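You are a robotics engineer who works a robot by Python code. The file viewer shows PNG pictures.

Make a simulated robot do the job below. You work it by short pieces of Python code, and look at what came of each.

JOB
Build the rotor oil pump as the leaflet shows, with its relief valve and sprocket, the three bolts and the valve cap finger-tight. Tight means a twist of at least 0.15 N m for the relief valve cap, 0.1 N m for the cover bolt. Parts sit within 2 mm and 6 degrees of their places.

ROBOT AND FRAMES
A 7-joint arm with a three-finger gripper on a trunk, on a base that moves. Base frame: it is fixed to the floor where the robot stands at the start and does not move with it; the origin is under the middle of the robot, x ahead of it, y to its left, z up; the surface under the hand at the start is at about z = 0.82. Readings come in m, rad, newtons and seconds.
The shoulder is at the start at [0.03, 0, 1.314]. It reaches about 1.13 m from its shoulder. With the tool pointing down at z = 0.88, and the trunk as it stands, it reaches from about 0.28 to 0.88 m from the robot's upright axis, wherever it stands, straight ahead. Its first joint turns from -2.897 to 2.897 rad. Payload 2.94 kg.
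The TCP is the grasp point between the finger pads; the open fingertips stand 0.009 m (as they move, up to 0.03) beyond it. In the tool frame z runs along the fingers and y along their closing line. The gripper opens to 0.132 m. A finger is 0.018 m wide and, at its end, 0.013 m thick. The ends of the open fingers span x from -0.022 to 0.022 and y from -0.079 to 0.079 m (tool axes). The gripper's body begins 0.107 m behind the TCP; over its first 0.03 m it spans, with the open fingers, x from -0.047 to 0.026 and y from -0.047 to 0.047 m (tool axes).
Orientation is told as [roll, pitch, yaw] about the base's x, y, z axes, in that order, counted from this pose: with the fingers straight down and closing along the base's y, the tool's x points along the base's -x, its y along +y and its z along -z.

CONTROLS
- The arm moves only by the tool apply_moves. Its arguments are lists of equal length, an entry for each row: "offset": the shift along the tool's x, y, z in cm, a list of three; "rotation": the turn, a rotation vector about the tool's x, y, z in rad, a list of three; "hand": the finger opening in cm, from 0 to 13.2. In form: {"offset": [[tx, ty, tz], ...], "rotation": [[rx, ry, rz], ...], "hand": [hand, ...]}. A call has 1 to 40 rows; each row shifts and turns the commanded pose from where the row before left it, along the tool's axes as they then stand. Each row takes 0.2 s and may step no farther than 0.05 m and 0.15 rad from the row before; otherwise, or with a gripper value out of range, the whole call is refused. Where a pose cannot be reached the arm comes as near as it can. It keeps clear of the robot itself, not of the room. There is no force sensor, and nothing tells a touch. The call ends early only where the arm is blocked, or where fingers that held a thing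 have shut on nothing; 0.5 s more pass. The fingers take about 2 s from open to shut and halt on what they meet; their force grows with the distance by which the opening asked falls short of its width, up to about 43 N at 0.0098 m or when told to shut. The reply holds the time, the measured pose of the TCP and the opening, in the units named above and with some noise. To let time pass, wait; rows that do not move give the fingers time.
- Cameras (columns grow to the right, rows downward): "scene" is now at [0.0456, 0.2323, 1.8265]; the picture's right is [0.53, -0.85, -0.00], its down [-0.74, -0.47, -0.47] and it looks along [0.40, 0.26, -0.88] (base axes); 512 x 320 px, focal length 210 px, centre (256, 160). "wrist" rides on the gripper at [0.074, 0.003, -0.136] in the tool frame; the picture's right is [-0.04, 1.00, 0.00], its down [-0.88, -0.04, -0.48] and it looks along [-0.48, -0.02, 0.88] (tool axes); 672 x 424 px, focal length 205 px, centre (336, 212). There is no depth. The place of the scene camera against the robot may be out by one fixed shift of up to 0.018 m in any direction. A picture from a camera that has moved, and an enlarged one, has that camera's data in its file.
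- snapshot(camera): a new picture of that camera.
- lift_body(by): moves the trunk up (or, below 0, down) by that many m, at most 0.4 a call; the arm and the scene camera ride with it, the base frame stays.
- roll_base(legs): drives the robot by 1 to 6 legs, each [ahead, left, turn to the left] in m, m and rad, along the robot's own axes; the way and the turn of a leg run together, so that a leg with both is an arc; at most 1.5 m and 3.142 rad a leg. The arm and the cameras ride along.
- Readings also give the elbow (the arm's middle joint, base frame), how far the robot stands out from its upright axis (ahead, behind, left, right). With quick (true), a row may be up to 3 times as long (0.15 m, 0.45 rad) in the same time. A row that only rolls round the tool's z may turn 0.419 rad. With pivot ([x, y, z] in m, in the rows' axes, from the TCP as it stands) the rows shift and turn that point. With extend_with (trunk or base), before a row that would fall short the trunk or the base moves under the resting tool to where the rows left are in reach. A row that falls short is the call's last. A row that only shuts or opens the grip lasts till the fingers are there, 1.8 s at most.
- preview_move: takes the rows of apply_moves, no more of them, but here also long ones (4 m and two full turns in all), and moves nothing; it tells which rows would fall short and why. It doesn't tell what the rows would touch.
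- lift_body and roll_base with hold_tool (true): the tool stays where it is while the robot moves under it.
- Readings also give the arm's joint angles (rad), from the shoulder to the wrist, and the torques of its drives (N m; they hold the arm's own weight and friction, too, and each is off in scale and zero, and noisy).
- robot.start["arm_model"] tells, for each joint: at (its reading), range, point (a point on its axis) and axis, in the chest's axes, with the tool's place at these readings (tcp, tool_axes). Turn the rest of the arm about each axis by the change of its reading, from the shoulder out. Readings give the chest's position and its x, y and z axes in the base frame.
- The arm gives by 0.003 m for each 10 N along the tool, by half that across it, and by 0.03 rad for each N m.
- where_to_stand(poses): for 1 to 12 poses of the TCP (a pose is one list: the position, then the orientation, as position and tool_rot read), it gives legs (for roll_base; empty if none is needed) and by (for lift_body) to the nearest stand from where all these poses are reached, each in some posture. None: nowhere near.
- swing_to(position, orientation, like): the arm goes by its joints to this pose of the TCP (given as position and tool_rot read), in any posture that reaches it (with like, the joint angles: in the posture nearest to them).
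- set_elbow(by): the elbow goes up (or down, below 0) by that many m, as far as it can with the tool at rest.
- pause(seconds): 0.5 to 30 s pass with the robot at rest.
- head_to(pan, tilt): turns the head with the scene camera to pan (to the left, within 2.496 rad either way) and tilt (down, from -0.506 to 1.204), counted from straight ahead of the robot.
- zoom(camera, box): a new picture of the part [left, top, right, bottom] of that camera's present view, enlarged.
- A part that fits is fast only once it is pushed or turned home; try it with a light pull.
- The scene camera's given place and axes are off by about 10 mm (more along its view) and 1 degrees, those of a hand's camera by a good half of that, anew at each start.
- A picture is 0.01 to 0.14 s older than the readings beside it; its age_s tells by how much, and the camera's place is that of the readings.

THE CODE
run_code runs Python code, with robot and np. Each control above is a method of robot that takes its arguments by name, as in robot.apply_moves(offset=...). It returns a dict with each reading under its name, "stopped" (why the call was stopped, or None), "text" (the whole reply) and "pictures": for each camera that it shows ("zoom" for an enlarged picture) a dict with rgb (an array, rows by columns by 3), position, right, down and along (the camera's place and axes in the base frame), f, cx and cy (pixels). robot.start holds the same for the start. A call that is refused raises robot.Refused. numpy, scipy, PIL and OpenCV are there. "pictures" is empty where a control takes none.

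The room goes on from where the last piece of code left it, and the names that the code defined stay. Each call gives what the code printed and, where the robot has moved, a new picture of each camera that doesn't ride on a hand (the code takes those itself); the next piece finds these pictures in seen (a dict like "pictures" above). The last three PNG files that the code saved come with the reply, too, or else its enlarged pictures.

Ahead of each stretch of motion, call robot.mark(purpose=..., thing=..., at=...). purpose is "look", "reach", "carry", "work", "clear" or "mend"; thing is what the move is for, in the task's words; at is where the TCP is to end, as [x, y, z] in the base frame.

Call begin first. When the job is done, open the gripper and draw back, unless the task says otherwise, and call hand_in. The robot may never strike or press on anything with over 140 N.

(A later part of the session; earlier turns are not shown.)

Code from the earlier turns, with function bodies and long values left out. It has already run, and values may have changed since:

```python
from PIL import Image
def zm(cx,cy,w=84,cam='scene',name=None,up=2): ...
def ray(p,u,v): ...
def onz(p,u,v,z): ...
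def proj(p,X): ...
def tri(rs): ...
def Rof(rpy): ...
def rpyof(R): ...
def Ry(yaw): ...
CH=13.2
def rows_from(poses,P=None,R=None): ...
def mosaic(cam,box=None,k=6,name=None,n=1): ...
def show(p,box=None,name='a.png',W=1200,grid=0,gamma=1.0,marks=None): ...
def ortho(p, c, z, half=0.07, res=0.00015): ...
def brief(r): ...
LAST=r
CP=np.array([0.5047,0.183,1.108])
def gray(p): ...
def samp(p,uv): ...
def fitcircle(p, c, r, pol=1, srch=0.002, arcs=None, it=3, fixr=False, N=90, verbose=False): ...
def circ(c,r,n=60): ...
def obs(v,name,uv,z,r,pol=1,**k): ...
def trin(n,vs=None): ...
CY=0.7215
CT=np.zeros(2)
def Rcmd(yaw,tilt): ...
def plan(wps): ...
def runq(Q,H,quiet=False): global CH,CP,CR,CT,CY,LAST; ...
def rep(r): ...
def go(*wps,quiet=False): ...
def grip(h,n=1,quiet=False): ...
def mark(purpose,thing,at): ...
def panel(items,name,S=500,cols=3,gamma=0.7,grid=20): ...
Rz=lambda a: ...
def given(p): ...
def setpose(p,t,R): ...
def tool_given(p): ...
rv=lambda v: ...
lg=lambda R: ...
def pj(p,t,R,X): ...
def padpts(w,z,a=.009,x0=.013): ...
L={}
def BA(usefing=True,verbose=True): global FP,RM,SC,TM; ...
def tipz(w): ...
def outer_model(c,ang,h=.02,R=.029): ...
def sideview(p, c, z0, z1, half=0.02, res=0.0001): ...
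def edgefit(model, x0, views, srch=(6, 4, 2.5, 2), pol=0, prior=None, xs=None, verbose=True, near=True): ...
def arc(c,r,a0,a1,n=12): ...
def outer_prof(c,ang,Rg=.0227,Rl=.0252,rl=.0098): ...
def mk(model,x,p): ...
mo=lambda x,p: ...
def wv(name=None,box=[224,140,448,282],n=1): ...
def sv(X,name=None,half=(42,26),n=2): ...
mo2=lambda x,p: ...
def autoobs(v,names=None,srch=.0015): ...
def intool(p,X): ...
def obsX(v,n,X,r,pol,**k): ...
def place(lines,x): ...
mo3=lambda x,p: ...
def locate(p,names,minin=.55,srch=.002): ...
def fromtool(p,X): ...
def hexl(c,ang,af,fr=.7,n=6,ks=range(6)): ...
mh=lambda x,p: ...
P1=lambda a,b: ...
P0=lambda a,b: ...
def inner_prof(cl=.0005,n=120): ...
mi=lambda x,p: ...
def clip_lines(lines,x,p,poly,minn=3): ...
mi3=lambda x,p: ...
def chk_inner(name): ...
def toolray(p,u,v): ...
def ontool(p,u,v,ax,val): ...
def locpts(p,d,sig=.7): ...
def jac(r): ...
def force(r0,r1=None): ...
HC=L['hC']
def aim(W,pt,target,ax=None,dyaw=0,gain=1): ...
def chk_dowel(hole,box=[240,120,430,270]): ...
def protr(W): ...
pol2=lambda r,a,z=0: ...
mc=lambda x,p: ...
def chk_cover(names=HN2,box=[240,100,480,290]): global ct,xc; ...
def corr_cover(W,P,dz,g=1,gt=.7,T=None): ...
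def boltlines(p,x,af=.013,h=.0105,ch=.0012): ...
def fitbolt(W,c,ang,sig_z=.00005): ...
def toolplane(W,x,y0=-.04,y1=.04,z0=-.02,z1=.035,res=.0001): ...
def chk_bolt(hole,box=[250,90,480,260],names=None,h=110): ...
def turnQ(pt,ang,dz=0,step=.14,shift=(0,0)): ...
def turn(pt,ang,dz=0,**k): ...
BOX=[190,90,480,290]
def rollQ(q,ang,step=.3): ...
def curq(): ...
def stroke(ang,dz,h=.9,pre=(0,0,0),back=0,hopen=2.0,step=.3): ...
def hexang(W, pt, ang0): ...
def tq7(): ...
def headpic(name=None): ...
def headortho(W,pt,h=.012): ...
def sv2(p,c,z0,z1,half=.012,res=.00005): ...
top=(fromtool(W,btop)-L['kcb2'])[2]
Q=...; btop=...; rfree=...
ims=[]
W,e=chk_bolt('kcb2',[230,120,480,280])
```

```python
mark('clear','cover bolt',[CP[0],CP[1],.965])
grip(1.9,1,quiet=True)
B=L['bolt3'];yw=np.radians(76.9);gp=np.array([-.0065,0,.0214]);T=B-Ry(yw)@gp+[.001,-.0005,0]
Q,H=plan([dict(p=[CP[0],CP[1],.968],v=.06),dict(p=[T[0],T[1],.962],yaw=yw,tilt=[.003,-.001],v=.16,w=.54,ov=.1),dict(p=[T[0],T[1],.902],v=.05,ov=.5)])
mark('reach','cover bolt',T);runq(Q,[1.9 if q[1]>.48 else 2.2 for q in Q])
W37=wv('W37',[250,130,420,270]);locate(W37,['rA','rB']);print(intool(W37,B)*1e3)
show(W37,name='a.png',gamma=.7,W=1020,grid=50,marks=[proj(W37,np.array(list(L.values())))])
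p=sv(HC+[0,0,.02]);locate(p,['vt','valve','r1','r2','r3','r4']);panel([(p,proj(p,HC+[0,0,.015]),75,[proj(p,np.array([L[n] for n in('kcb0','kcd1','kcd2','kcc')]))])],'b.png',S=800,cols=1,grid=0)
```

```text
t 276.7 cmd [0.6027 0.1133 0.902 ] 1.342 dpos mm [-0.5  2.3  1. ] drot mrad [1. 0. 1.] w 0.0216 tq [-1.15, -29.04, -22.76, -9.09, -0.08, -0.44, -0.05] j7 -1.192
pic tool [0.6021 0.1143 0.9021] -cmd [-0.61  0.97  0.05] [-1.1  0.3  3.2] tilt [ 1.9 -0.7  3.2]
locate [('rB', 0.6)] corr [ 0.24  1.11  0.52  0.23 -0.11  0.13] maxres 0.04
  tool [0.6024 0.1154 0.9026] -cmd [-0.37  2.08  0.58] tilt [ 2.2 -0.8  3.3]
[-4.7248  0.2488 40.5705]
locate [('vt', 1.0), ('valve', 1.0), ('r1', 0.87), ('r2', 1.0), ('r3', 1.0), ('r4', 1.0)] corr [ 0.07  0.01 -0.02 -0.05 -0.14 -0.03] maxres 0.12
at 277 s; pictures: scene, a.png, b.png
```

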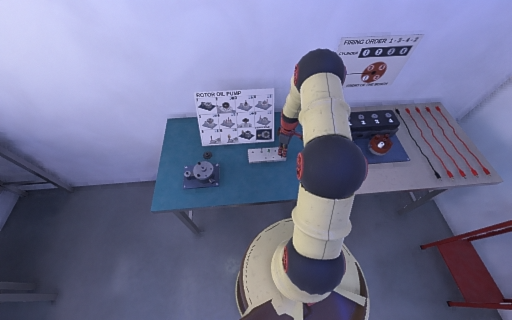

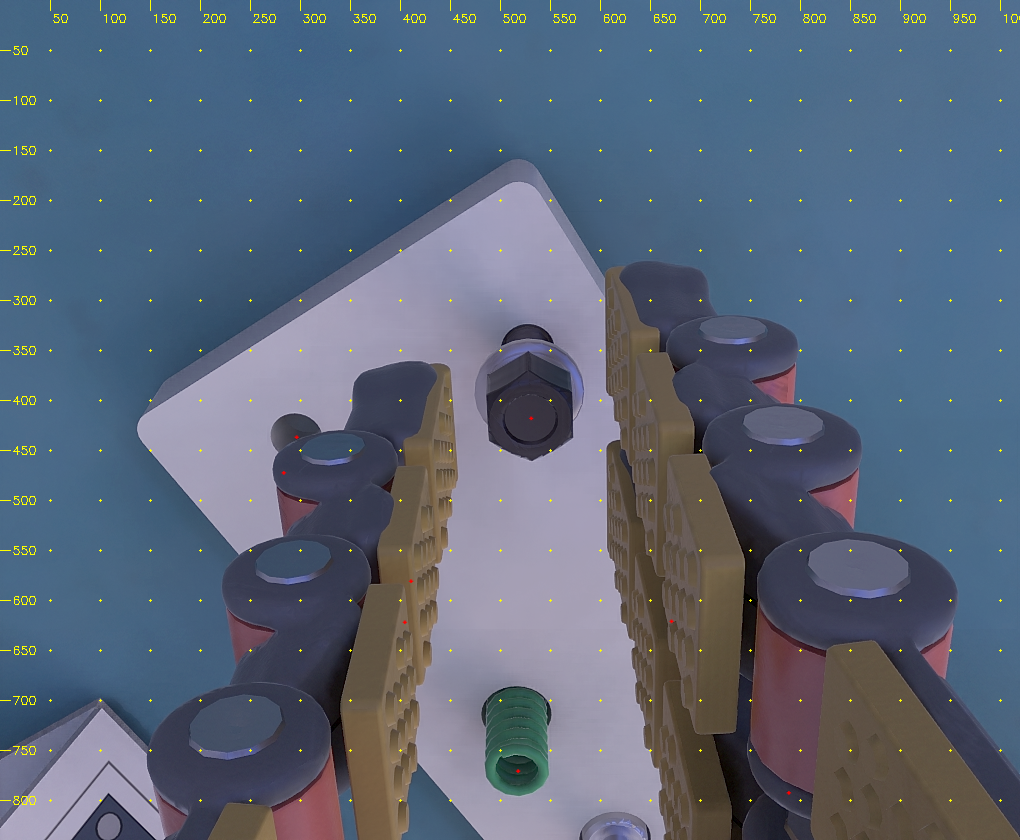

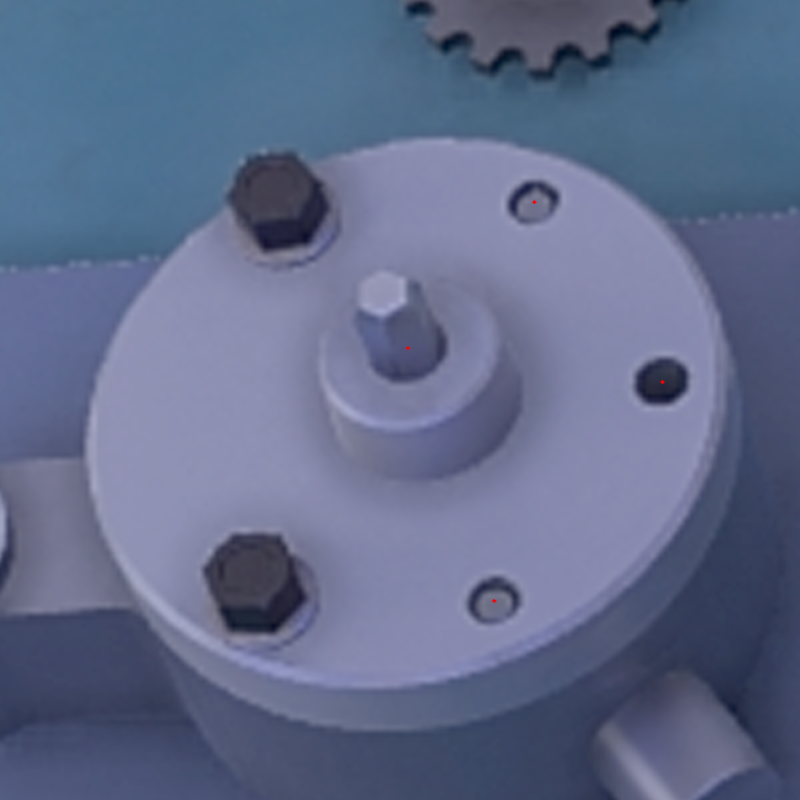

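```python
gp=np.array([-.007,0,.0216])
go(dict(aim(W37,gp,B),v=.03))
W38=wv('W38',[250,130,420,290])
panel([(W38,proj(W38,L[n]),h,[proj(W38,L[n])]) for n,h in[('spring',60),('bolt3',110)]],'a.png',S=700,cols=2,grid=20)
```

```text
t 277.8 cmd [0.602  0.1112 0.883 ] 1.342 dpos mm [1.  1.7 1.7] drot mrad [1. 2. 1.] w 0.0216 tq [-1.25, -29.07, -22.43, -8.55, -0.01, -0.42, -0.04] j7 -1.197
pic tool [0.6029 0.1139 0.8842] -cmd [0.92 2.71 1.16] [0.1 2.8 1.4] tilt [3.1 1.8 1.4]
at 278 s; pictures: scene, a.png
```

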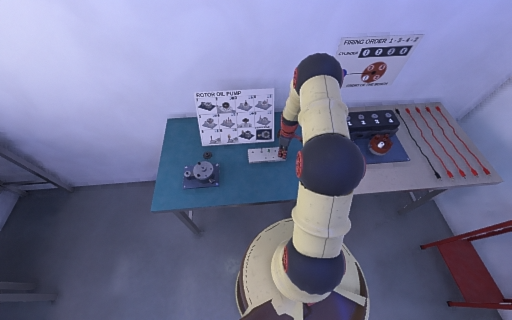

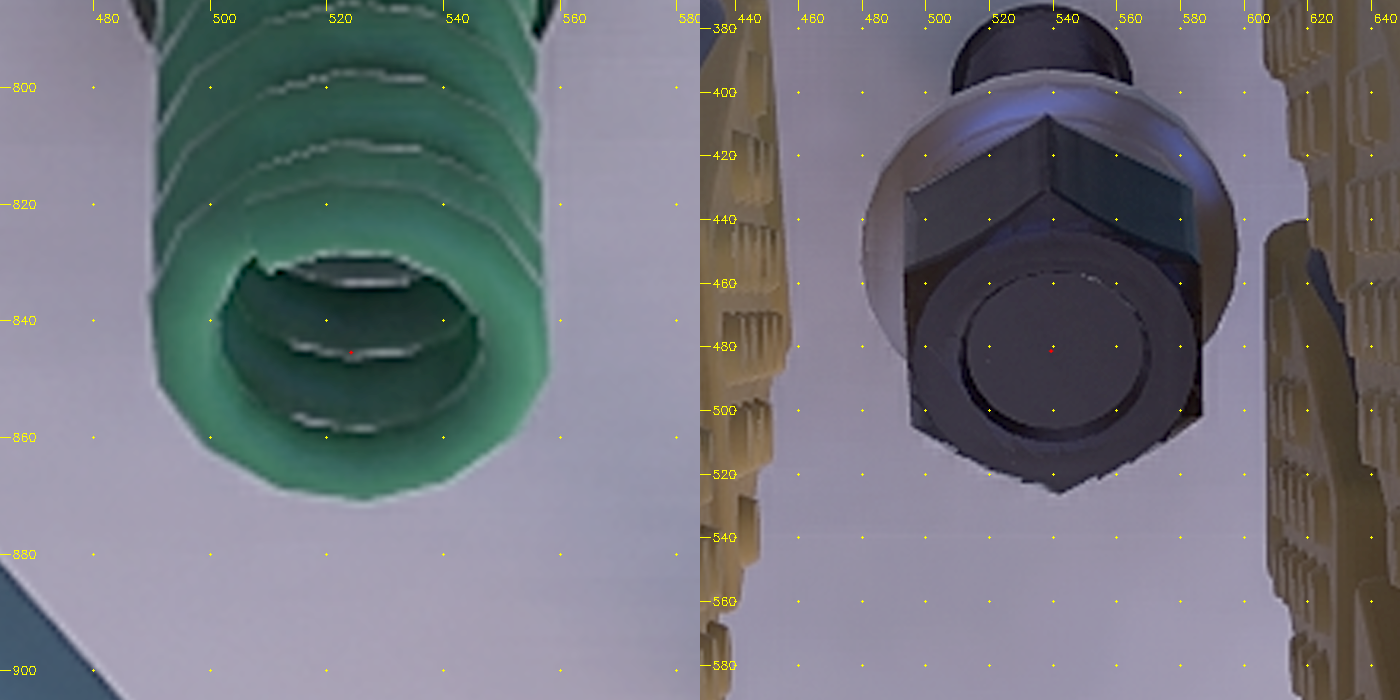

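```python
locpts(W38,dict(bolt3=(541,481.5),spring=(524,845)));bt=intool(W38,B);print(bt*1e3)
q=np.r_[CP+Ry(CY)@[-.0004,bt[1]*.85,0],CY,CT];runq([q,q,q],[CH,.8,.8])
W39=wv('W39',[250,130,420,290])
panel([(W39,proj(W39,L[n]),h,[proj(W39,L[n])]) for n,h in[('spring',60),('bolt3',110)]],'a.png',S=700,cols=2,grid=20)
```

```text
corr [ 0.13 -0.12  0.15  0.13  0.06  0.67] res [-0.6 -0.1  0.7  0.1]
  tool [0.6031 0.1138 0.8843] -cmd [1.04 2.59 1.31] tilt [3.2 1.8 2.1]
[-6.1762  1.2112 22.3361]
t 279.1 cmd [0.6011 0.1118 0.883 ] 1.342 dpos mm [0.3 2.1 0.1] drot mrad [1. 2. 1.] w 0.0133 tq [-1.11, -28.85, -22.48, -9.07, 0.04, -0.39, -0.14] j7 -1.196
pic tool [0.6009 0.1141 0.8838] -cmd [-0.17  2.33  0.74] [0.2 4.2 2.8] tilt [3.2 3.2 2.8]
at 279 s; pictures: scene, a.png
```

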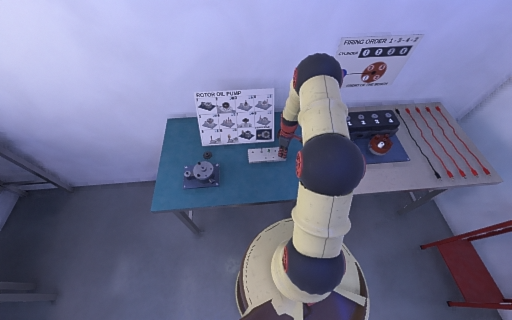

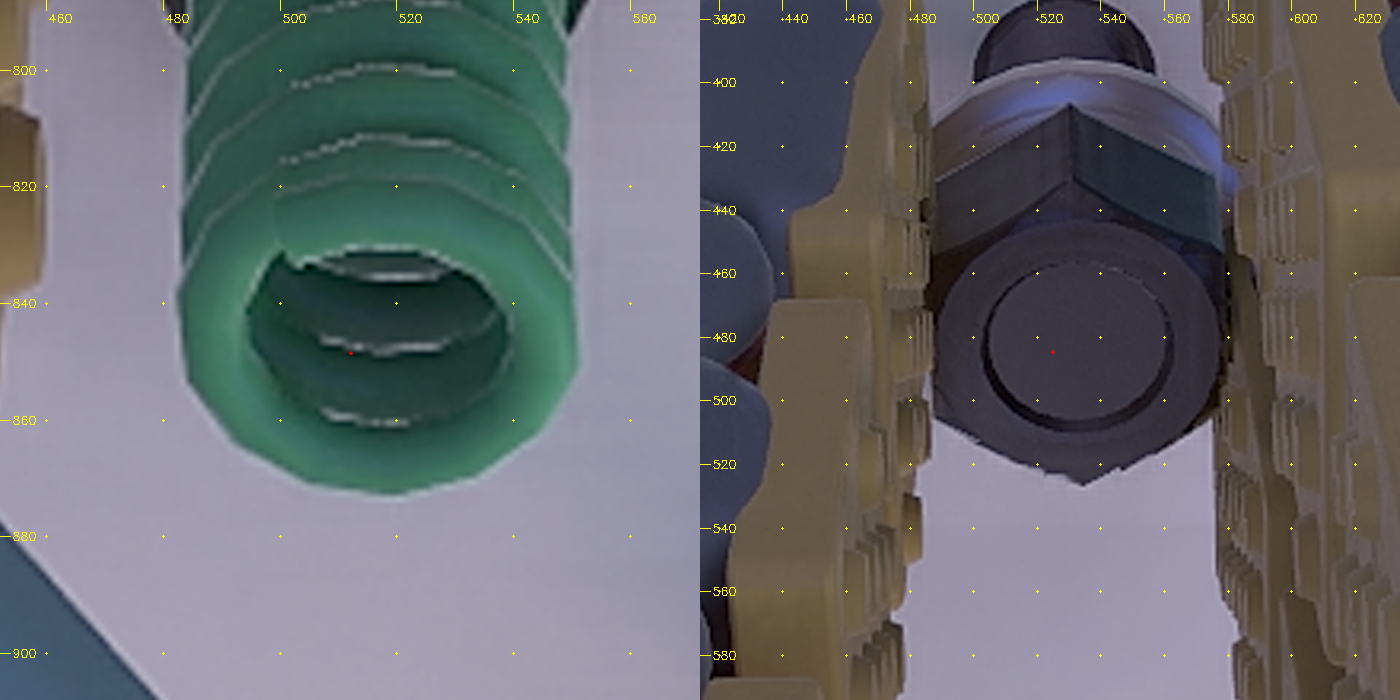

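```python
btop=ontool(W39,532.7,481.5,2,.0219);btip=btop+[0,0,.0406];print(btop)
AX=L['kcb0']+[.0001,.00055,0];BO=L['kcc']
def clearance(yaw,w,pt=None):
    pt=btop if pt is None else pt;c=(Ry(yaw).T@(BO-AX))[:2]+pt[:2];d=[]
    for (x0,x1,y0,y1) in[(-.022,.022,w/2,w/2+.013),(-.009,.009,-w/2-.013,-w/2)]:
        d.append(np.hypot(max(x0-c[0],0,c[0]-x1),max(y0-c[1],0,c[1]-y1))-.014)
    return min(d)*1e3
for y in range(70,225,10): print(y,[round(clearance(np.radians(y),w_),1) for w_ in(.0133,.015,.018,.02)])
yw=np.radians(205);T=L['kcb0']-Ry(yw)@[btop[0],btop[1],0]+[.0014,-.0012,0]
mark('carry','cover bolt',[T[0],T[1],.927])
go(dict(p=[CP[0],CP[1],.903],v=.04),dict(p=[CP[0],CP[1],.98],v=.09,ov=.2),dict(p=[T[0],T[1],.98],yaw=yw,tilt=[.005,0],v=.16,w=.54,ov=.8),dict(p=[T[0],T[1],.957],v=.04,ov=.4))
HN3=['kcb0','kcd1','kcd2','vt','valve','r1','r2','r3','r4']
W40=wv('W40',[130,90,440,290]);locate(W40,HN3,minin=.75)
show(W40,name='a.png',gamma=.7,W=900)
panel([(W40,proj(W40,fromtool(W40,btop+[0,0,.018])),110,[proj(W40,fromtool(W40,btop)),proj(W40,circ(fromtool(W40,btip),.0038,24))])],'b.png',S=800,cols=1,grid=20);print((fromtool(W40,btip)-L['kcb0'])*1e3)
```

```text
[-0.0059  0.0001  0.0219]
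70 [np.float64(-1.2), np.float64(-1.3), np.float64(-1.4), np.float64(-1.4)]
80 [np.float64(2.0), np.float64(2.0), np.float64(2.0), np.float64(2.0)]
90 [np.float64(4.4), np.float64(4.4), np.float64(4.4), np.float64(4.4)]
100 [np.float64(5.8), np.float64(5.9), np.float64(6.2), np.float64(6.4)]
110 [np.float64(7.6), np.float64(7.9), np.float64(8.6), np.float64(9.1)]
120 [np.float64(10.0), np.float64(10.5), np.float64(11.5), np.float64(12.1)]
130 [np.float64(12.7), np.float64(13.4), np.float64(14.6), np.float64(15.4)]
140 [np.float64(13.3), np.float64(13.3), np.float64(13.3), np.float64(13.3)]
150 [np.float64(9.9), np.float64(9.8), np.float64(9.6), np.float64(9.5)]
160 [np.float64(6.8), np.float64(6.5), np.float64(5.9), np.float64(5.6)]
170 [np.float64(4.2), np.float64(3.7), np.float64(2.7), np.float64(2.2)]
180 [np.float64(2.5), np.float64(1.8), np.float64(0.5), np.float64(-0.3)]
190 [np.float64(2.1), np.float64(1.2), np.float64(-0.3), np.float64(-1.2)]
200 [np.float64(2.3), np.float64(1.4), np.float64(-0.1), np.float64(-1.1)]
210 [np.float64(1.4), np.float64(0.6), np.float64(-0.9), np.float64(-1.9)]
220 [np.float64(-0.5), np.float64(-1.3), np.float64(-2.8), np.float64(-3.8)]
t 285.1 cmd [0.4265 0.4602 0.957 ] 3.578 dpos mm [-0.9  2.3  0.3] drot mrad [-4. -0.  1.] w 0.0133 tq [-0.99, -27.88, -23.56, -10.67, -0.06, -0.45, -0.08] j7 -2.754
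pic tool [0.4256 0.4627 0.9558] -cmd [-0.87  2.56 -1.18] [-3.7 -0.6  1.6] tilt [ 1.3 -0.6  1.6]
locate [('kcd1', 1.0), ('vt', 1.0), ('valve', 1.0), ('r2', 0.99), ('r4', 1.0)] corr [-0.14 -0.18  0.2   1.45  1.99 -0.5 ] maxres 0.5
  tool [0.4255 0.4626 0.956 ] -cmd [-1.01  2.38 -0.98] tilt [2.8 1.4 1.1]
[0.3089 1.3482 4.2373]
at 285 s; pictures: scene, a.png, b.png
```

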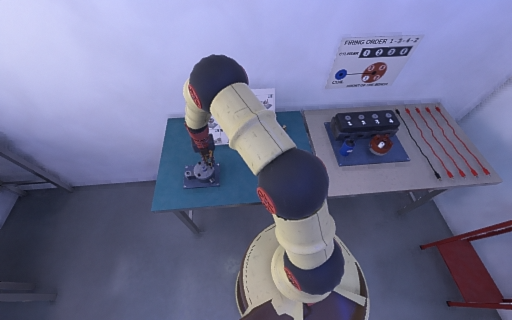

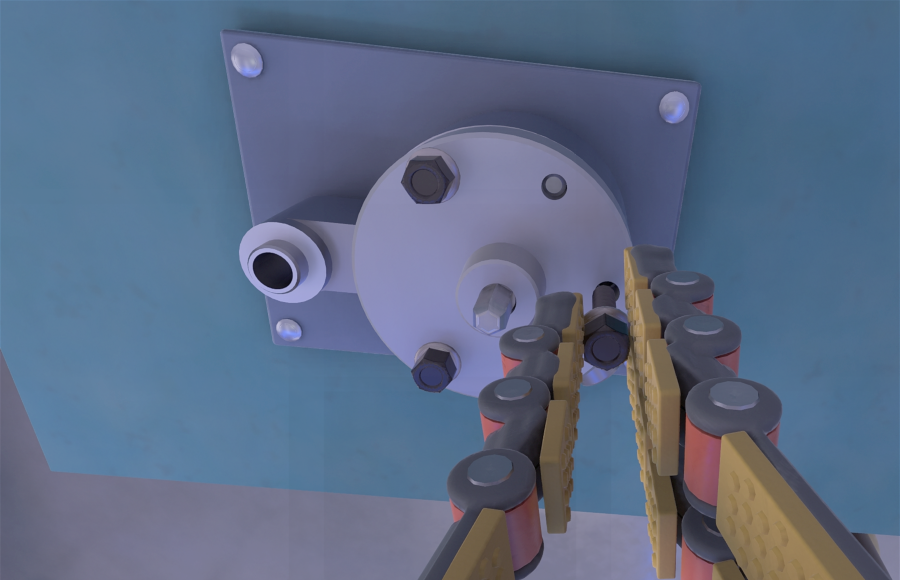

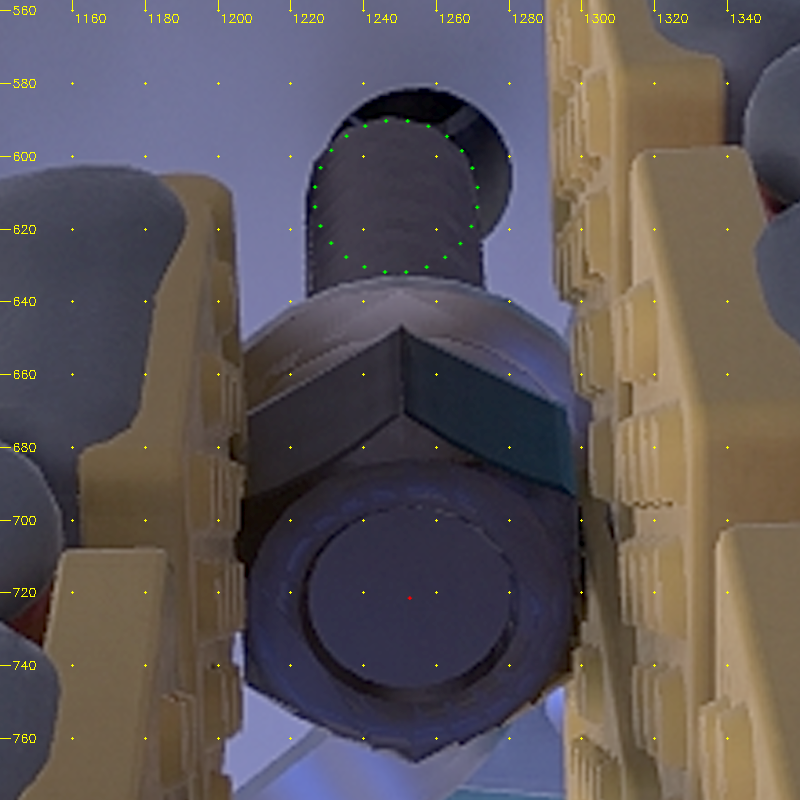

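```python
BOX0=[130,90,400,280]
go(dict(aim(W40,btip,L['kcb0']+[0,.0004,.0015]),T=.6));rfree=LAST;W,e=chk_bolt('kcb0',BOX0)
if np.linalg.norm(e[:2])<.0012:
    p0=CP+np.r_[([0,.0002]-e[:2])*.8,0];go(dict(p=p0-[0,0,.001],T=.5),dict(p=p0-[0,0,.011],v=.014,ov=.15));W,e=chk_bolt('kcb0',BOX0)
    if e[2]<-.008:
        go(dict(p=CP+np.r_[([.0001,.00055]-e[:2])*.6,-.0258-e[2]],v=.014));W,e=chk_bolt('kcb0',BOX0)
show(W,name='a.png',gamma=.7,W=900)
```

```text
t 286.2 cmd [0.4262 0.4592 0.9543] 3.578 dpos mm [-1.8  2.  -0.7] drot mrad [-4. -0.  1.] w 0.0133 tq [-1.03, -28.54, -23.39, -10.48, -0.1, -0.42, 0.01] j7 -2.754
pic tool [0.4242 0.4614 0.954 ] -cmd [-1.93  2.18 -0.31] [-4.8  0.8  2.7] tilt [0.2 0.8 2.7]
locate [('kcd1', 1.0), ('vt', 1.0), ('valve', 1.0), ('r2', 1.0), ('r3', 0.86), ('r4', 0.99)] corr [ 0.69  0.1  -0.77  1.19  1.17 -0.84] maxres 0.53
  tool [0.4249 0.4615 0.9532] -cmd [-1.24  2.27 -1.08] tilt [1.4 2.  1.8]
tip off [-0.27  0.2   1.41] top off [-0.19  0.15 42.01] force [-0. -0. -0.]
t 287.7 cmd [0.4264 0.4592 0.9433] 3.578 dpos mm [-2.4  2.1 -0.3] drot mrad [-5. -1.  3.] w 0.0133 tq [-0.96, -28.44, -23.68, -9.56, 0.12, -0.46, -0.13] j7 -2.752
pic tool [0.4239 0.4626 0.9437] -cmd [-2.51  3.34  0.46] [-4.4 -0.9  2.7] tilt [ 0.6 -0.9  2.7]
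locate [('kcd1', 1.0), ('vt', 1.0), ('valve', 1.0), ('r2', 1.0), ('r3', 0.84), ('r4', 1.0)] corr [ 0.59 -0.7  -0.5   0.91  1.56 -0.61] maxres 0.53
  tool [0.4245 0.4619 0.9432] -cmd [-1.91  2.63 -0.04] tilt [1.5 0.6 2.1]
tip off [-0.64  0.57 -8.56] top off [-0.61  0.51 32.04] force [ 0.9 -0.3  0.3]
t 289.3 cmd [0.4268 0.4592 0.926 ] 3.578 dpos mm [-1.5  2.9  1.7] drot mrad [-6.  0.  3.] w 0.0133 tq [-2.45, -26.78, -22.64, -10.37, 0.34, -0.83, -0.08] j7 -2.752
pic tool [0.4256 0.4617 0.9265] -cmd [-1.18  2.53  0.51] [-5.5  0.2  3.6] tilt [-0.5  0.2  3.6]
locate [('kcd1', 1.0), ('vt', 1.0), ('valve', 1.0), ('r2', 0.97), ('r4', 1.0)] corr [-0.41  0.16  0.14  1.42  1.63 -1.94] maxres 0.44
  tool [0.4252 0.4619 0.9267] -cmd [-1.59  2.69  0.65] tilt [0.9 1.9 1.6]
tip off [  0.05   0.57 -25.1 ] top off [ 0.12  0.54 15.5 ] force [ 1.1 -3.1  3.8]
at 289 s; pictures: scene, b.png, a.png
```

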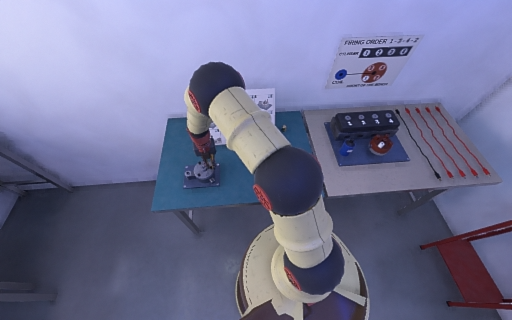

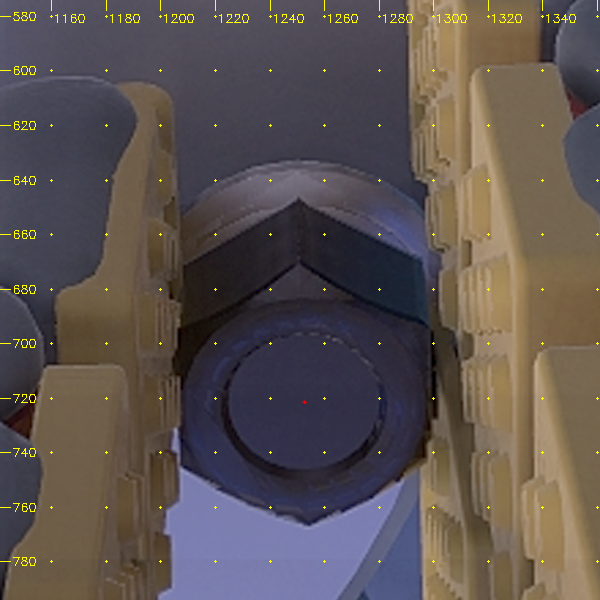

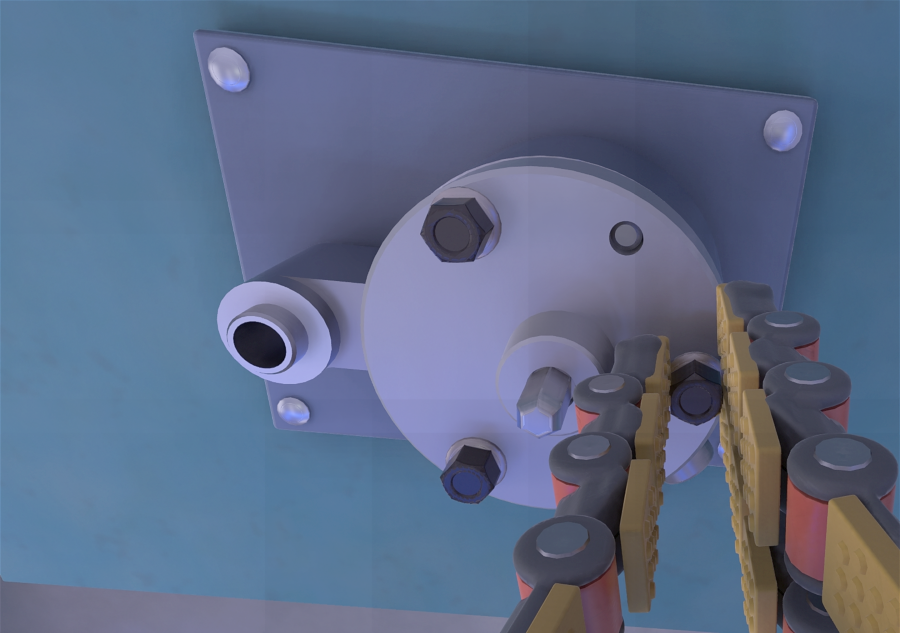

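```python
mark('work','cover bolt',CP-[0,0,.005])
turn(btop,-np.radians(126),-.0005,shift=(.0002,.0002));BOX1=[200,90,480,280];W,e=chk_bolt('kcb0',BOX1);show(W,name='a.png',gamma=.7,W=900)
Q=[curq()]+turnQ(btop,np.radians(95),.0002);runq(Q,[1.9]*len(Q));rfree=LAST;W,e=chk_bolt('kcb0',BOX0);show(W,name='c.png',gamma=.7,W=900)
```

```text
t 293.2 cmd [0.4206 0.4511 0.9255] 1.379 dpos mm [-2.8  2.   2.2] drot mrad [-3.  1.  9.] w 0.0133 tq [1.35, -27.32, -23.0, -10.21, -0.45, -0.76, -0.03] j7 -0.552
pic tool [0.4192 0.4543 0.9255] -cmd [-1.4   3.18  0.03] [-2.8  0.6  9.6] tilt [-5.7 -3.5  9.7]
locate [('r2', 1.0), ('r3', 0.78)] corr [-0.38 -0.57  0.83  0.39  0.64 -0.7 ] maxres 0.08
  tool [0.4188 0.4537 0.9264] -cmd [-1.79  2.61  0.85] tilt [-5.4 -2.8  8.9]
tip off [  0.2    0.5  -25.44] top off [ 0.09  0.72 15.16] force [-3.2  1.4  2.8]
t 297.4 cmd [0.4276 0.4563 0.9257] 3.037 dpos mm [-1.1  2.9  0.3] drot mrad [-3. -5.  4.] w 0.0193 tq [-0.24, -28.84, -23.54, -9.72, -0.03, -0.31, -0.16] j7 -2.204
pic tool [0.4271 0.4593 0.924 ] -cmd [-0.48  2.96 -1.68] [-1.6 -8.3  4.1] tilt [  2.7 -10.9   4.1]
locate [('kcd1', 1.0), ('kcd2', 0.93), ('vt', 0.83), ('valve', 0.99), ('r2', 0.92), ('r4', 0.92)] corr [-1.24 -0.28  1.02  0.1   2.66 -2.28] maxres 0.78
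  tool [0.4258 0.459  0.9251] -cmd [-1.72  2.67 -0.66] tilt [ 2.8 -8.2  1.8]
tip off [  0.69   0.9  -26.77] top off [ 0.35  0.78 13.83] force [-0. -0. -0.]
at 297 s; pictures: scene, a.png, b.png, c.png
```

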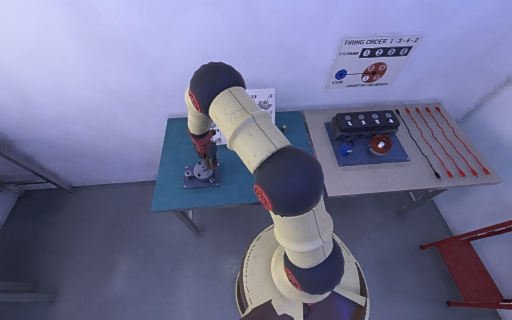

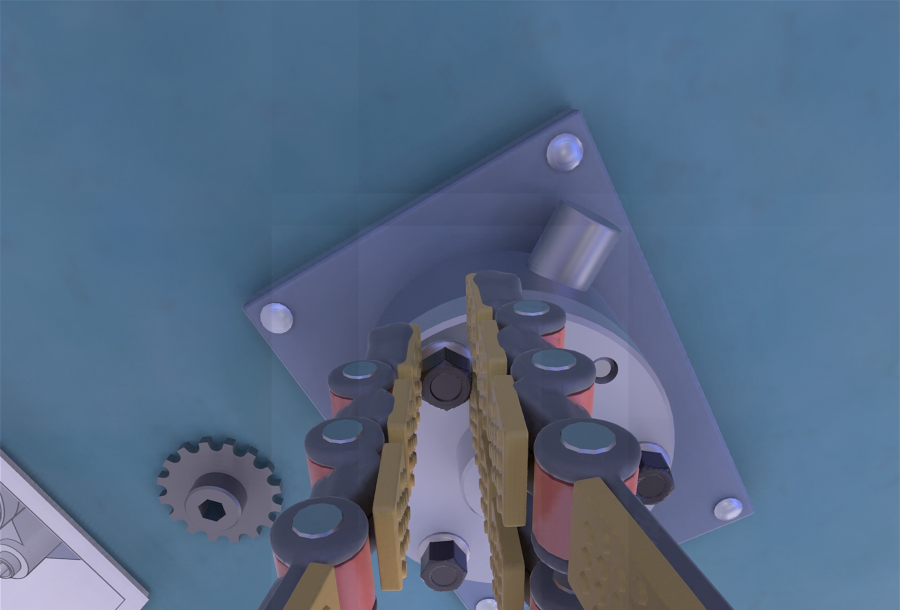

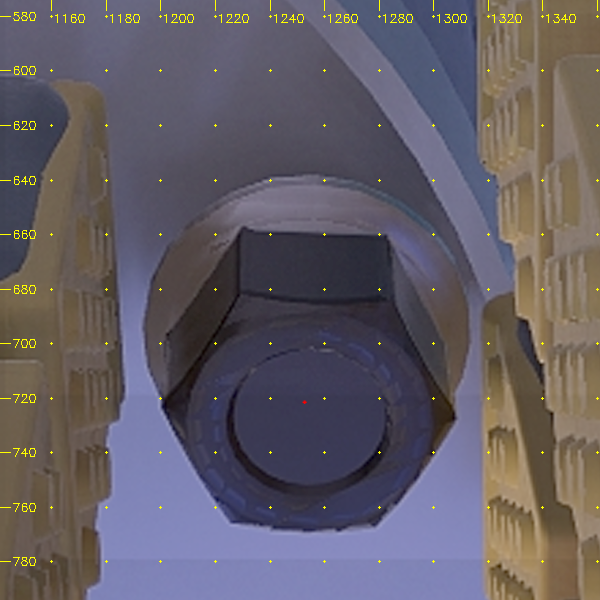

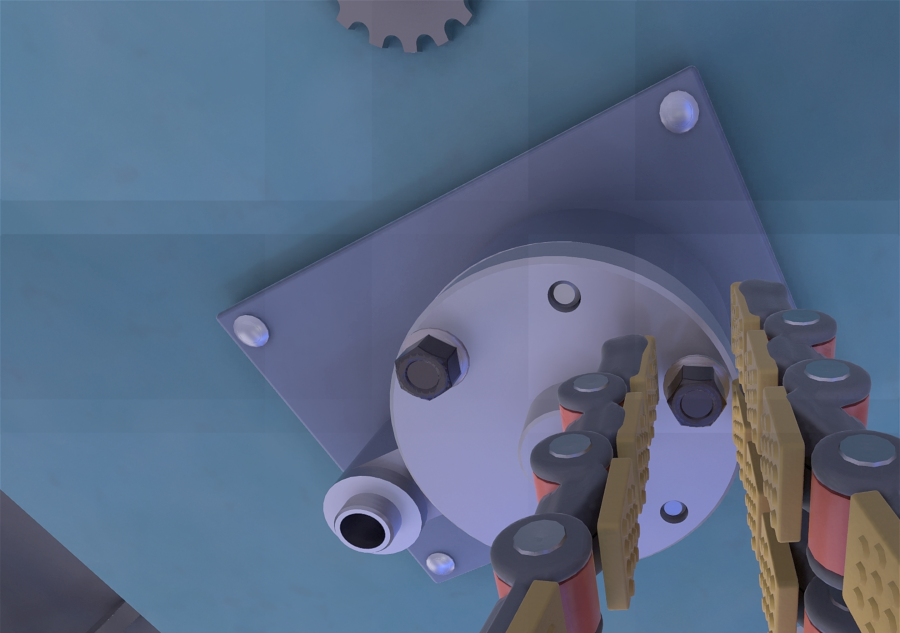

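```python
def arcQ(q,pt,ang,dz=0,tilt=None,step=.14):
    n=max(2,int(np.ceil(abs(ang)/step+1)));w_=np.ones(n);w_[0]=w_[-1]=.5;fr=np.cumsum(w_)/w_.sum();piv=q[:3]+Rcmd(q[3],q[4:])@pt;Q=[];tilt=q[4:] if tilt is None else np.array(tilt)
    for f in fr:
        tl=q[4:]+(tilt-q[4:])*f;Q.append(np.r_[piv+[0,0,dz*f]-Rcmd(q[3]+ang*f,tl)@pt,q[3]+ang*f,tl])
    return Q
A0=np.radians(95);TOT=126
def cycle(dz=-.00033,up=0):
    global TOT
    q=curq()+[0,0,up,0,0,0];Q1=([q] if up else [])+[q]+arcQ(q,btop,-A0,dz,[.003,.001]);H=([CH] if up else [])+[.9]*(len(Q1)-(1 if up else 0))
    runq(Q1,H,quiet=True);f=force(rfree);t7=tq7();im1=headortho(headpic(),btop)
    Q2=[Q1[-1]]+arcQ(Q1[-1],btop,A0);runq(Q2,[1.9]*len(Q2),quiet=True);TOT+=95
    print('total',TOT,'force',f,'t7',t7);return np.vstack([im1,headortho(headpic(),btop)])
def bolt_height(W):
    o=[]
    for z in np.arange(.0095,.0165,.0005):
        f=fitcircle(W,AX+[0,0,z],.004,0,.0005,fixr=True);o.append((f['inl'],*f['uv']))
    o=np.array(o);uv=np.median(o[o[:,0]>=np.median(o[:,0])][:,1:],0);oo,d=ray(W,*uv);X,_=tri([(oo,d),(AX,np.array([0,0,1.]))]);return round((X[2]-AX[2])*1e3,2)
print('h',bolt_height(W));ims=[]
for i in range(4): ims.append(cycle(up=.0006 if i==0 else 0))
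W,e=chk_bolt('kcb0',BOX0);print('h',bolt_height(W))
Image.fromarray(np.hstack(ims)).save('a.png')
```

```text
h 14.82
total 221 force [-2.5 -1.4 -2. ] t7 0.02
total 316 force [-4.   1.1  1.8] t7 -0.17
total 411 force [-1.8 -2.2  0.9] t7 -0.15
total 506 force [-3.5 -0.6  1.9] t7 -0.19
pic tool [0.426  0.4594 0.9263] -cmd [-1.59  3.    1.3 ] [-4.2 -5.3  6.8] tilt [-1.2 -4.2  6.8]
locate [('kcd1', 1.0), ('kcd2', 0.91), ('vt', 0.91), ('valve', 1.0), ('r2', 0.94), ('r3', 0.9), ('r4', 0.94)] corr [ 0.41  0.25 -0.41  2.24  1.62 -0.56] maxres 0.61
  tool [0.4265 0.4596 0.9259] -cmd [-1.18  3.25  0.89] tilt [ 1.  -2.6  6.2]
tip off [  0.95   1.36 -25.93] top off [ 0.85  1.32 14.67] force [-0.1 -0.7  0.9]
h 13.75
at 326 s; pictures: scene, b.png, a.png
```

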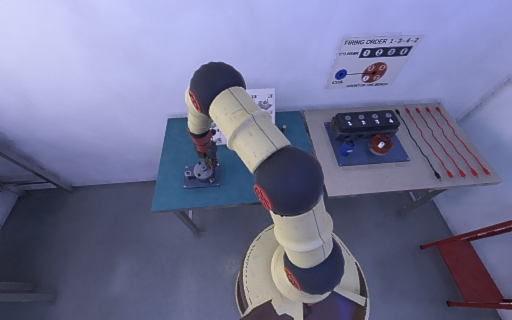

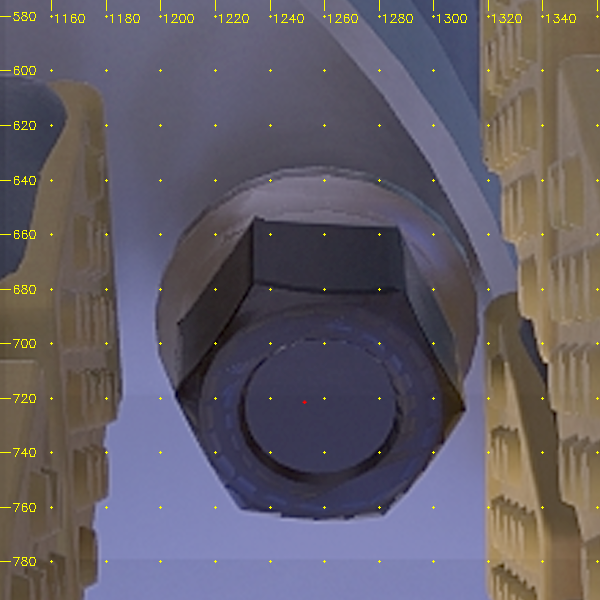

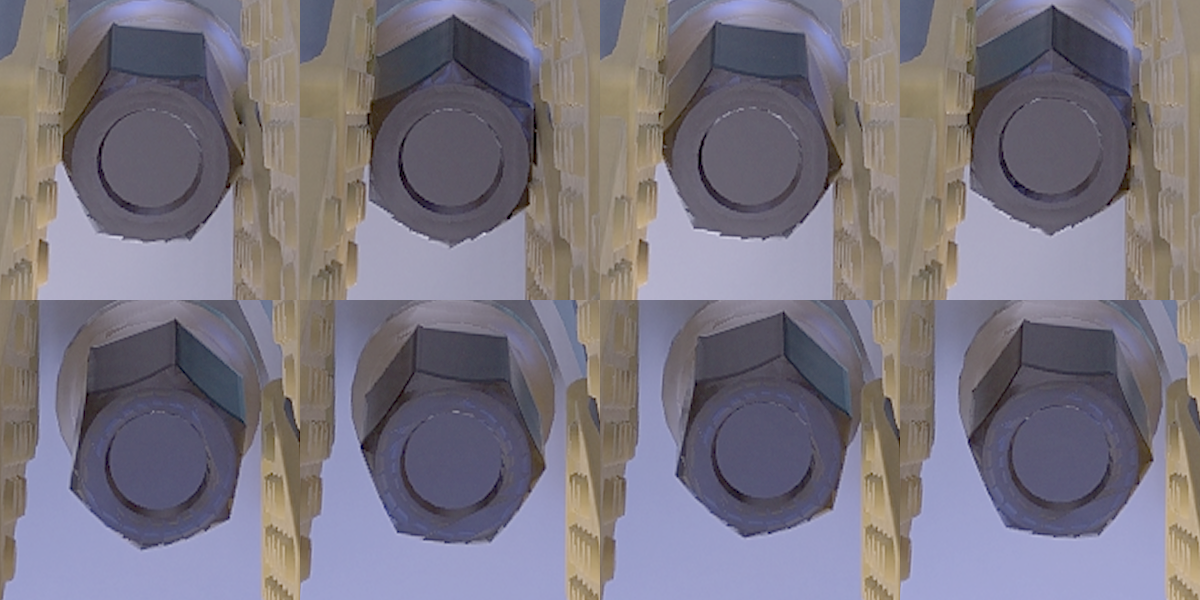

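```python
TOT=486;Y0=np.radians(169.5);Y1=np.radians(79.5)
def cycle(dz=-.00031,shift=(0,0,0)):
    global TOT
    q=curq();A=q[3]-Y1;Q1=[q]+[x+np.r_[shift,0,0,0] for x in arcQ(q,btop,-A,dz)]
    runq(Q1,[.9]*len(Q1),quiet=True);f=force(rfree);t7=tq7();im1=headortho(headpic(),btop)
    Q2=[Q1[-1]]+arcQ(Q1[-1],btop,Y0-Y1);runq(Q2,[1.9]*len(Q2),quiet=True);TOT+=np.degrees(A)
    print('total',round(TOT),'force',f,'t7',t7);return np.vstack([im1,headortho(headpic(),btop)])
ims=[]
for i in range(5): ims.append(cycle(shift=(-.0004,-.0003,-.0002) if i==0 else (0,0,0)))
W,e=chk_bolt('kcb0',BOX0);print('h',bolt_height(W))
Image.fromarray(np.hstack(ims)).save('a.png')
```

```text
total 580 force [-1.8 -2.1  1.5] t7 -0.18
total 670 force [-3.  -0.9 -1.6] t7 -0.08
total 760 force [ 0.8 -1.2 -1.7] t7 -0.02
total 850 force [-0.3  2.4  0.8] t7 -0.1
total 940 force [-3.2  4.6 -2.2] t7 -0.08
pic tool [0.4262 0.4578 0.9259] -cmd [-0.98  2.23  2.68] [-2.2  3.1  9.6] tilt [0.8 4.1 9.6]
locate [('kcd1', 1.0), ('kcd2', 0.91), ('vt', 0.89), ('valve', 1.0), ('r2', 1.0), ('r3', 0.84), ('r4', 0.88)] corr [ 0.12 -0.08  0.25  1.1   1.07 -1.08] maxres 0.6
  tool [0.4263 0.4577 0.9262] -cmd [-0.86  2.15  2.93] tilt [1.9 5.2 8.6]
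tip off [  0.38   0.01 -25.59] top off [ 0.59 -0.07 15.01] force [ 0.1 -0.6  1.3]
h 12.1
at 365 s; pictures: scene, b.png, a.png
```

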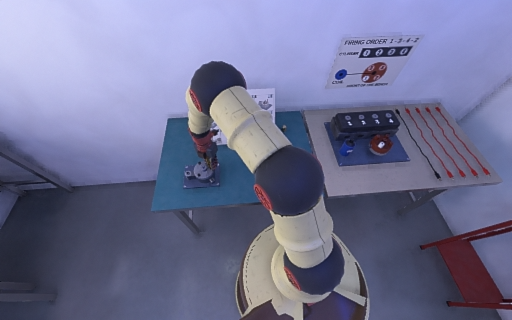

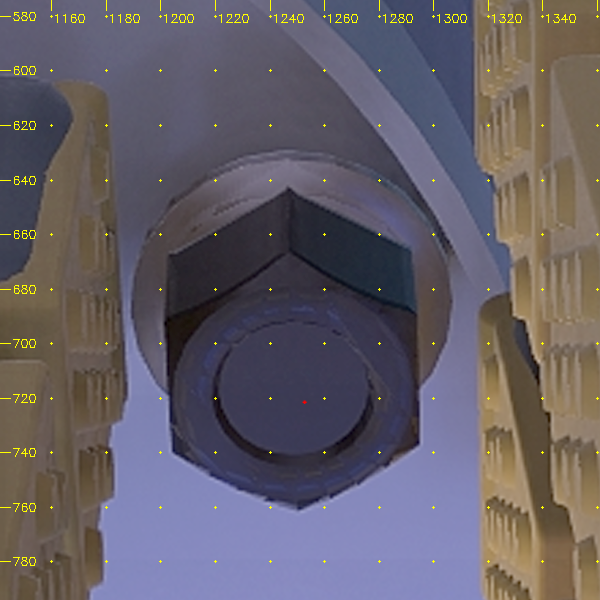

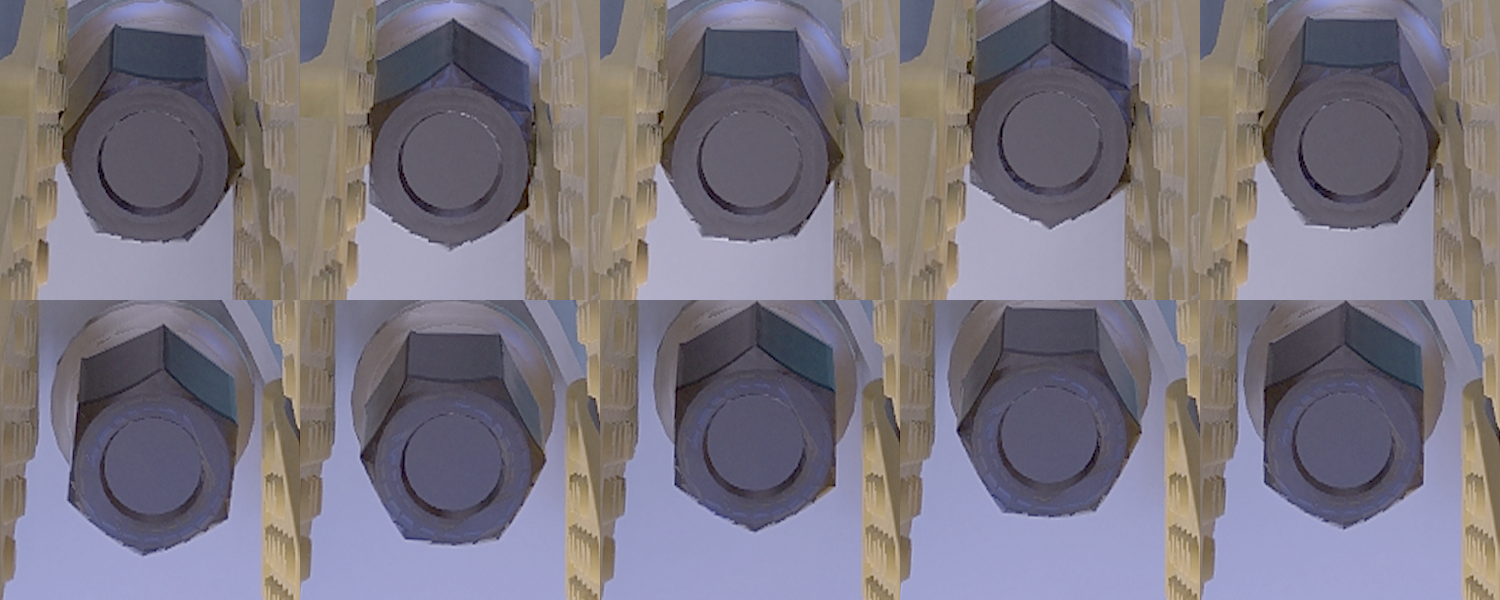

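```python
TOT=936
def cycle(pre,dz=-.00031):
    global TOT
    q=curq()+np.r_[pre,0,0,0];A=q[3]-Y1;Q1=[q,q]+arcQ(q,btop,-A,dz);H=[1.9]+[.9]*(len(Q1)-1)
    if not np.any(pre): Q1=Q1[1:];H=H[1:]
    runq(Q1,H,quiet=True);f=force(rfree);t7=tq7();im1=headortho(headpic(),btop)
    Q2=[Q1[-1]]+arcQ(Q1[-1],btop,Y0-Y1);runq(Q2,[1.9]*len(Q2),quiet=True);TOT+=np.degrees(A)
    print('total',round(TOT),'force',f,'t7',t7,LAST['chest position']);return np.vstack([im1,headortho(headpic(),btop)])
def zerr(W): return (fromtool(W,btop)-AX)[2]-(.0156-.00125*TOT/360)
ims=[]
for i in range(5):
    ez=zerr(W);ims.append(cycle([0,0,-ez*.7 if abs(ez)>.0012 else 0]))
    W,e=chk_bolt('kcb0',BOX0);print('h',bolt_height(W),'zerr',round(zerr(W)*1e3,2))
Image.fromarray(np.hstack(ims)).save('a.png')
```

```text
total 1026 force [-0.3  2.7 -0.9] t7 -0.15 [0.0035, 0.0065, 1.3137]
pic tool [0.4266 0.4581 0.9244] -cmd [-0.57  2.56  3.36] [-1.6  0.3  7.7] tilt [1.4 1.3 7.7]
locate [('kcd1', 1.0), ('kcd2', 0.91), ('vt', 0.89), ('valve', 1.0), ('r2', 0.99), ('r3', 0.86), ('r4', 0.89)] corr [ 0.08 -0.09 -0.15  0.68  1.88 -1.23] maxres 0.6
  tool [0.4267 0.4581 0.9243] -cmd [-0.49  2.47  3.21] tilt [2.1 3.2 6.5]
tip off [  0.87   0.35 -27.49] top off [ 1.    0.26 13.11] force [ 0.3 -1.5  1.5]
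h 11.88 zerr 1.07
total 1116 force [-2.8  0.9  3. ] t7 -0.07 [0.0042, 0.0065, 1.3124]
pic tool [0.4263 0.4585 0.9247] -cmd [-0.89  2.87  3.97] [2.1 2.1 6.2] tilt [5.1 3.1 6.2]
locate [('kcd1', 1.0), ('kcd2', 0.89), ('vt', 0.88), ('valve', 1.0), ('r2', 0.98), ('r3', 0.89), ('r4', 0.92)] corr [ 0.26 -0.72 -0.79 -0.06  1.19 -0.69] maxres 0.54
  tool [0.4265 0.4577 0.9239] -cmd [-0.63  2.15  3.18] tilt [5.1 4.3 5.5]
tip off [  0.66   0.22 -27.82] top off [ 0.84  0.02 12.78] force [ 0.1 -0.6  1.3]
h 11.68 zerr 1.05
total 1206 force [-1.2 -2.   1. ] t7 -0.09 [0.0042, 0.0064, 1.3124]
pic tool [0.4278 0.457  0.9242] -cmd [0.61 1.41 3.79] [-0.8  2.9  5.6] tilt [2.2 4.  5.6]
locate [('kcd1', 1.0), ('kcd2', 0.89), ('vt', 0.88), ('valve', 1.0), ('r2', 1.0), ('r3', 0.86), ('r4', 0.92)] corr [-0.84  0.2  -0.65  1.44  0.65 -0.65] maxres 0.58
  tool [0.4269 0.4572 0.9236] -cmd [-0.23  1.61  3.13] tilt [3.6 4.6 5. ]
tip off [  1.05  -0.41 -28.18] top off [ 1.23 -0.56 12.42] force [ 0.  -0.5  1.1]
h 11.24 zerr 1.01
total 1296 force [-2.1  2.   0.8] t7 -0.07 [0.0043, 0.0064, 1.3124]
pic tool [0.4268 0.4588 0.9246] -cmd [-0.38  3.2   4.42] [ 2.5 -0.2  6.4] tilt [5.5 0.8 6.4]
locate [('kcd1', 1.0), ('kcd2', 0.89), ('vt', 0.89), ('valve', 1.0), ('r2', 1.0), ('r3', 0.89), ('r4', 0.92)] corr [ 0.2  -0.46 -0.44  0.42  0.93 -1.7 ] maxres 0.58
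  tool [0.427  0.4583 0.9241] -cmd [-0.18  2.75  3.98] tilt [5.9 1.7 4.7]
tip off [  1.28   0.87 -27.65] top off [ 1.35  0.63 12.95] force [ 0.1 -0.7  1. ]
h 10.86 zerr 1.85
total 1386 force [-2.5  1.5  4.5] t7 -0.11 [0.0053, 0.0059, 1.3133]
pic tool [0.4253 0.4583 0.9229] -cmd [-1.91  2.69  4.4 ] [-6.9  1.6  5.5] tilt [-3.9  2.6  5.5]
locate [('kcd1', 1.0), ('kcd2', 0.9), ('vt', 0.89), ('valve', 1.0), ('r2', 0.92), ('r3', 0.82), ('r4', 0.88)] corr [ 0.7  -0.36  0.32  1.69  0.89 -1.68] maxres 0.64
  tool [0.426  0.4579 0.9232] -cmd [-1.21  2.32  4.72] tilt [-2.2  3.5  3.8]
tip off [  0.14  -0.05 -28.51] top off [ 0.28  0.04 12.09] force [ 0.1 -0.3  0.9]
h 10.59 zerr 1.3
at 403 s; pictures: scene, b.png, a.png
```

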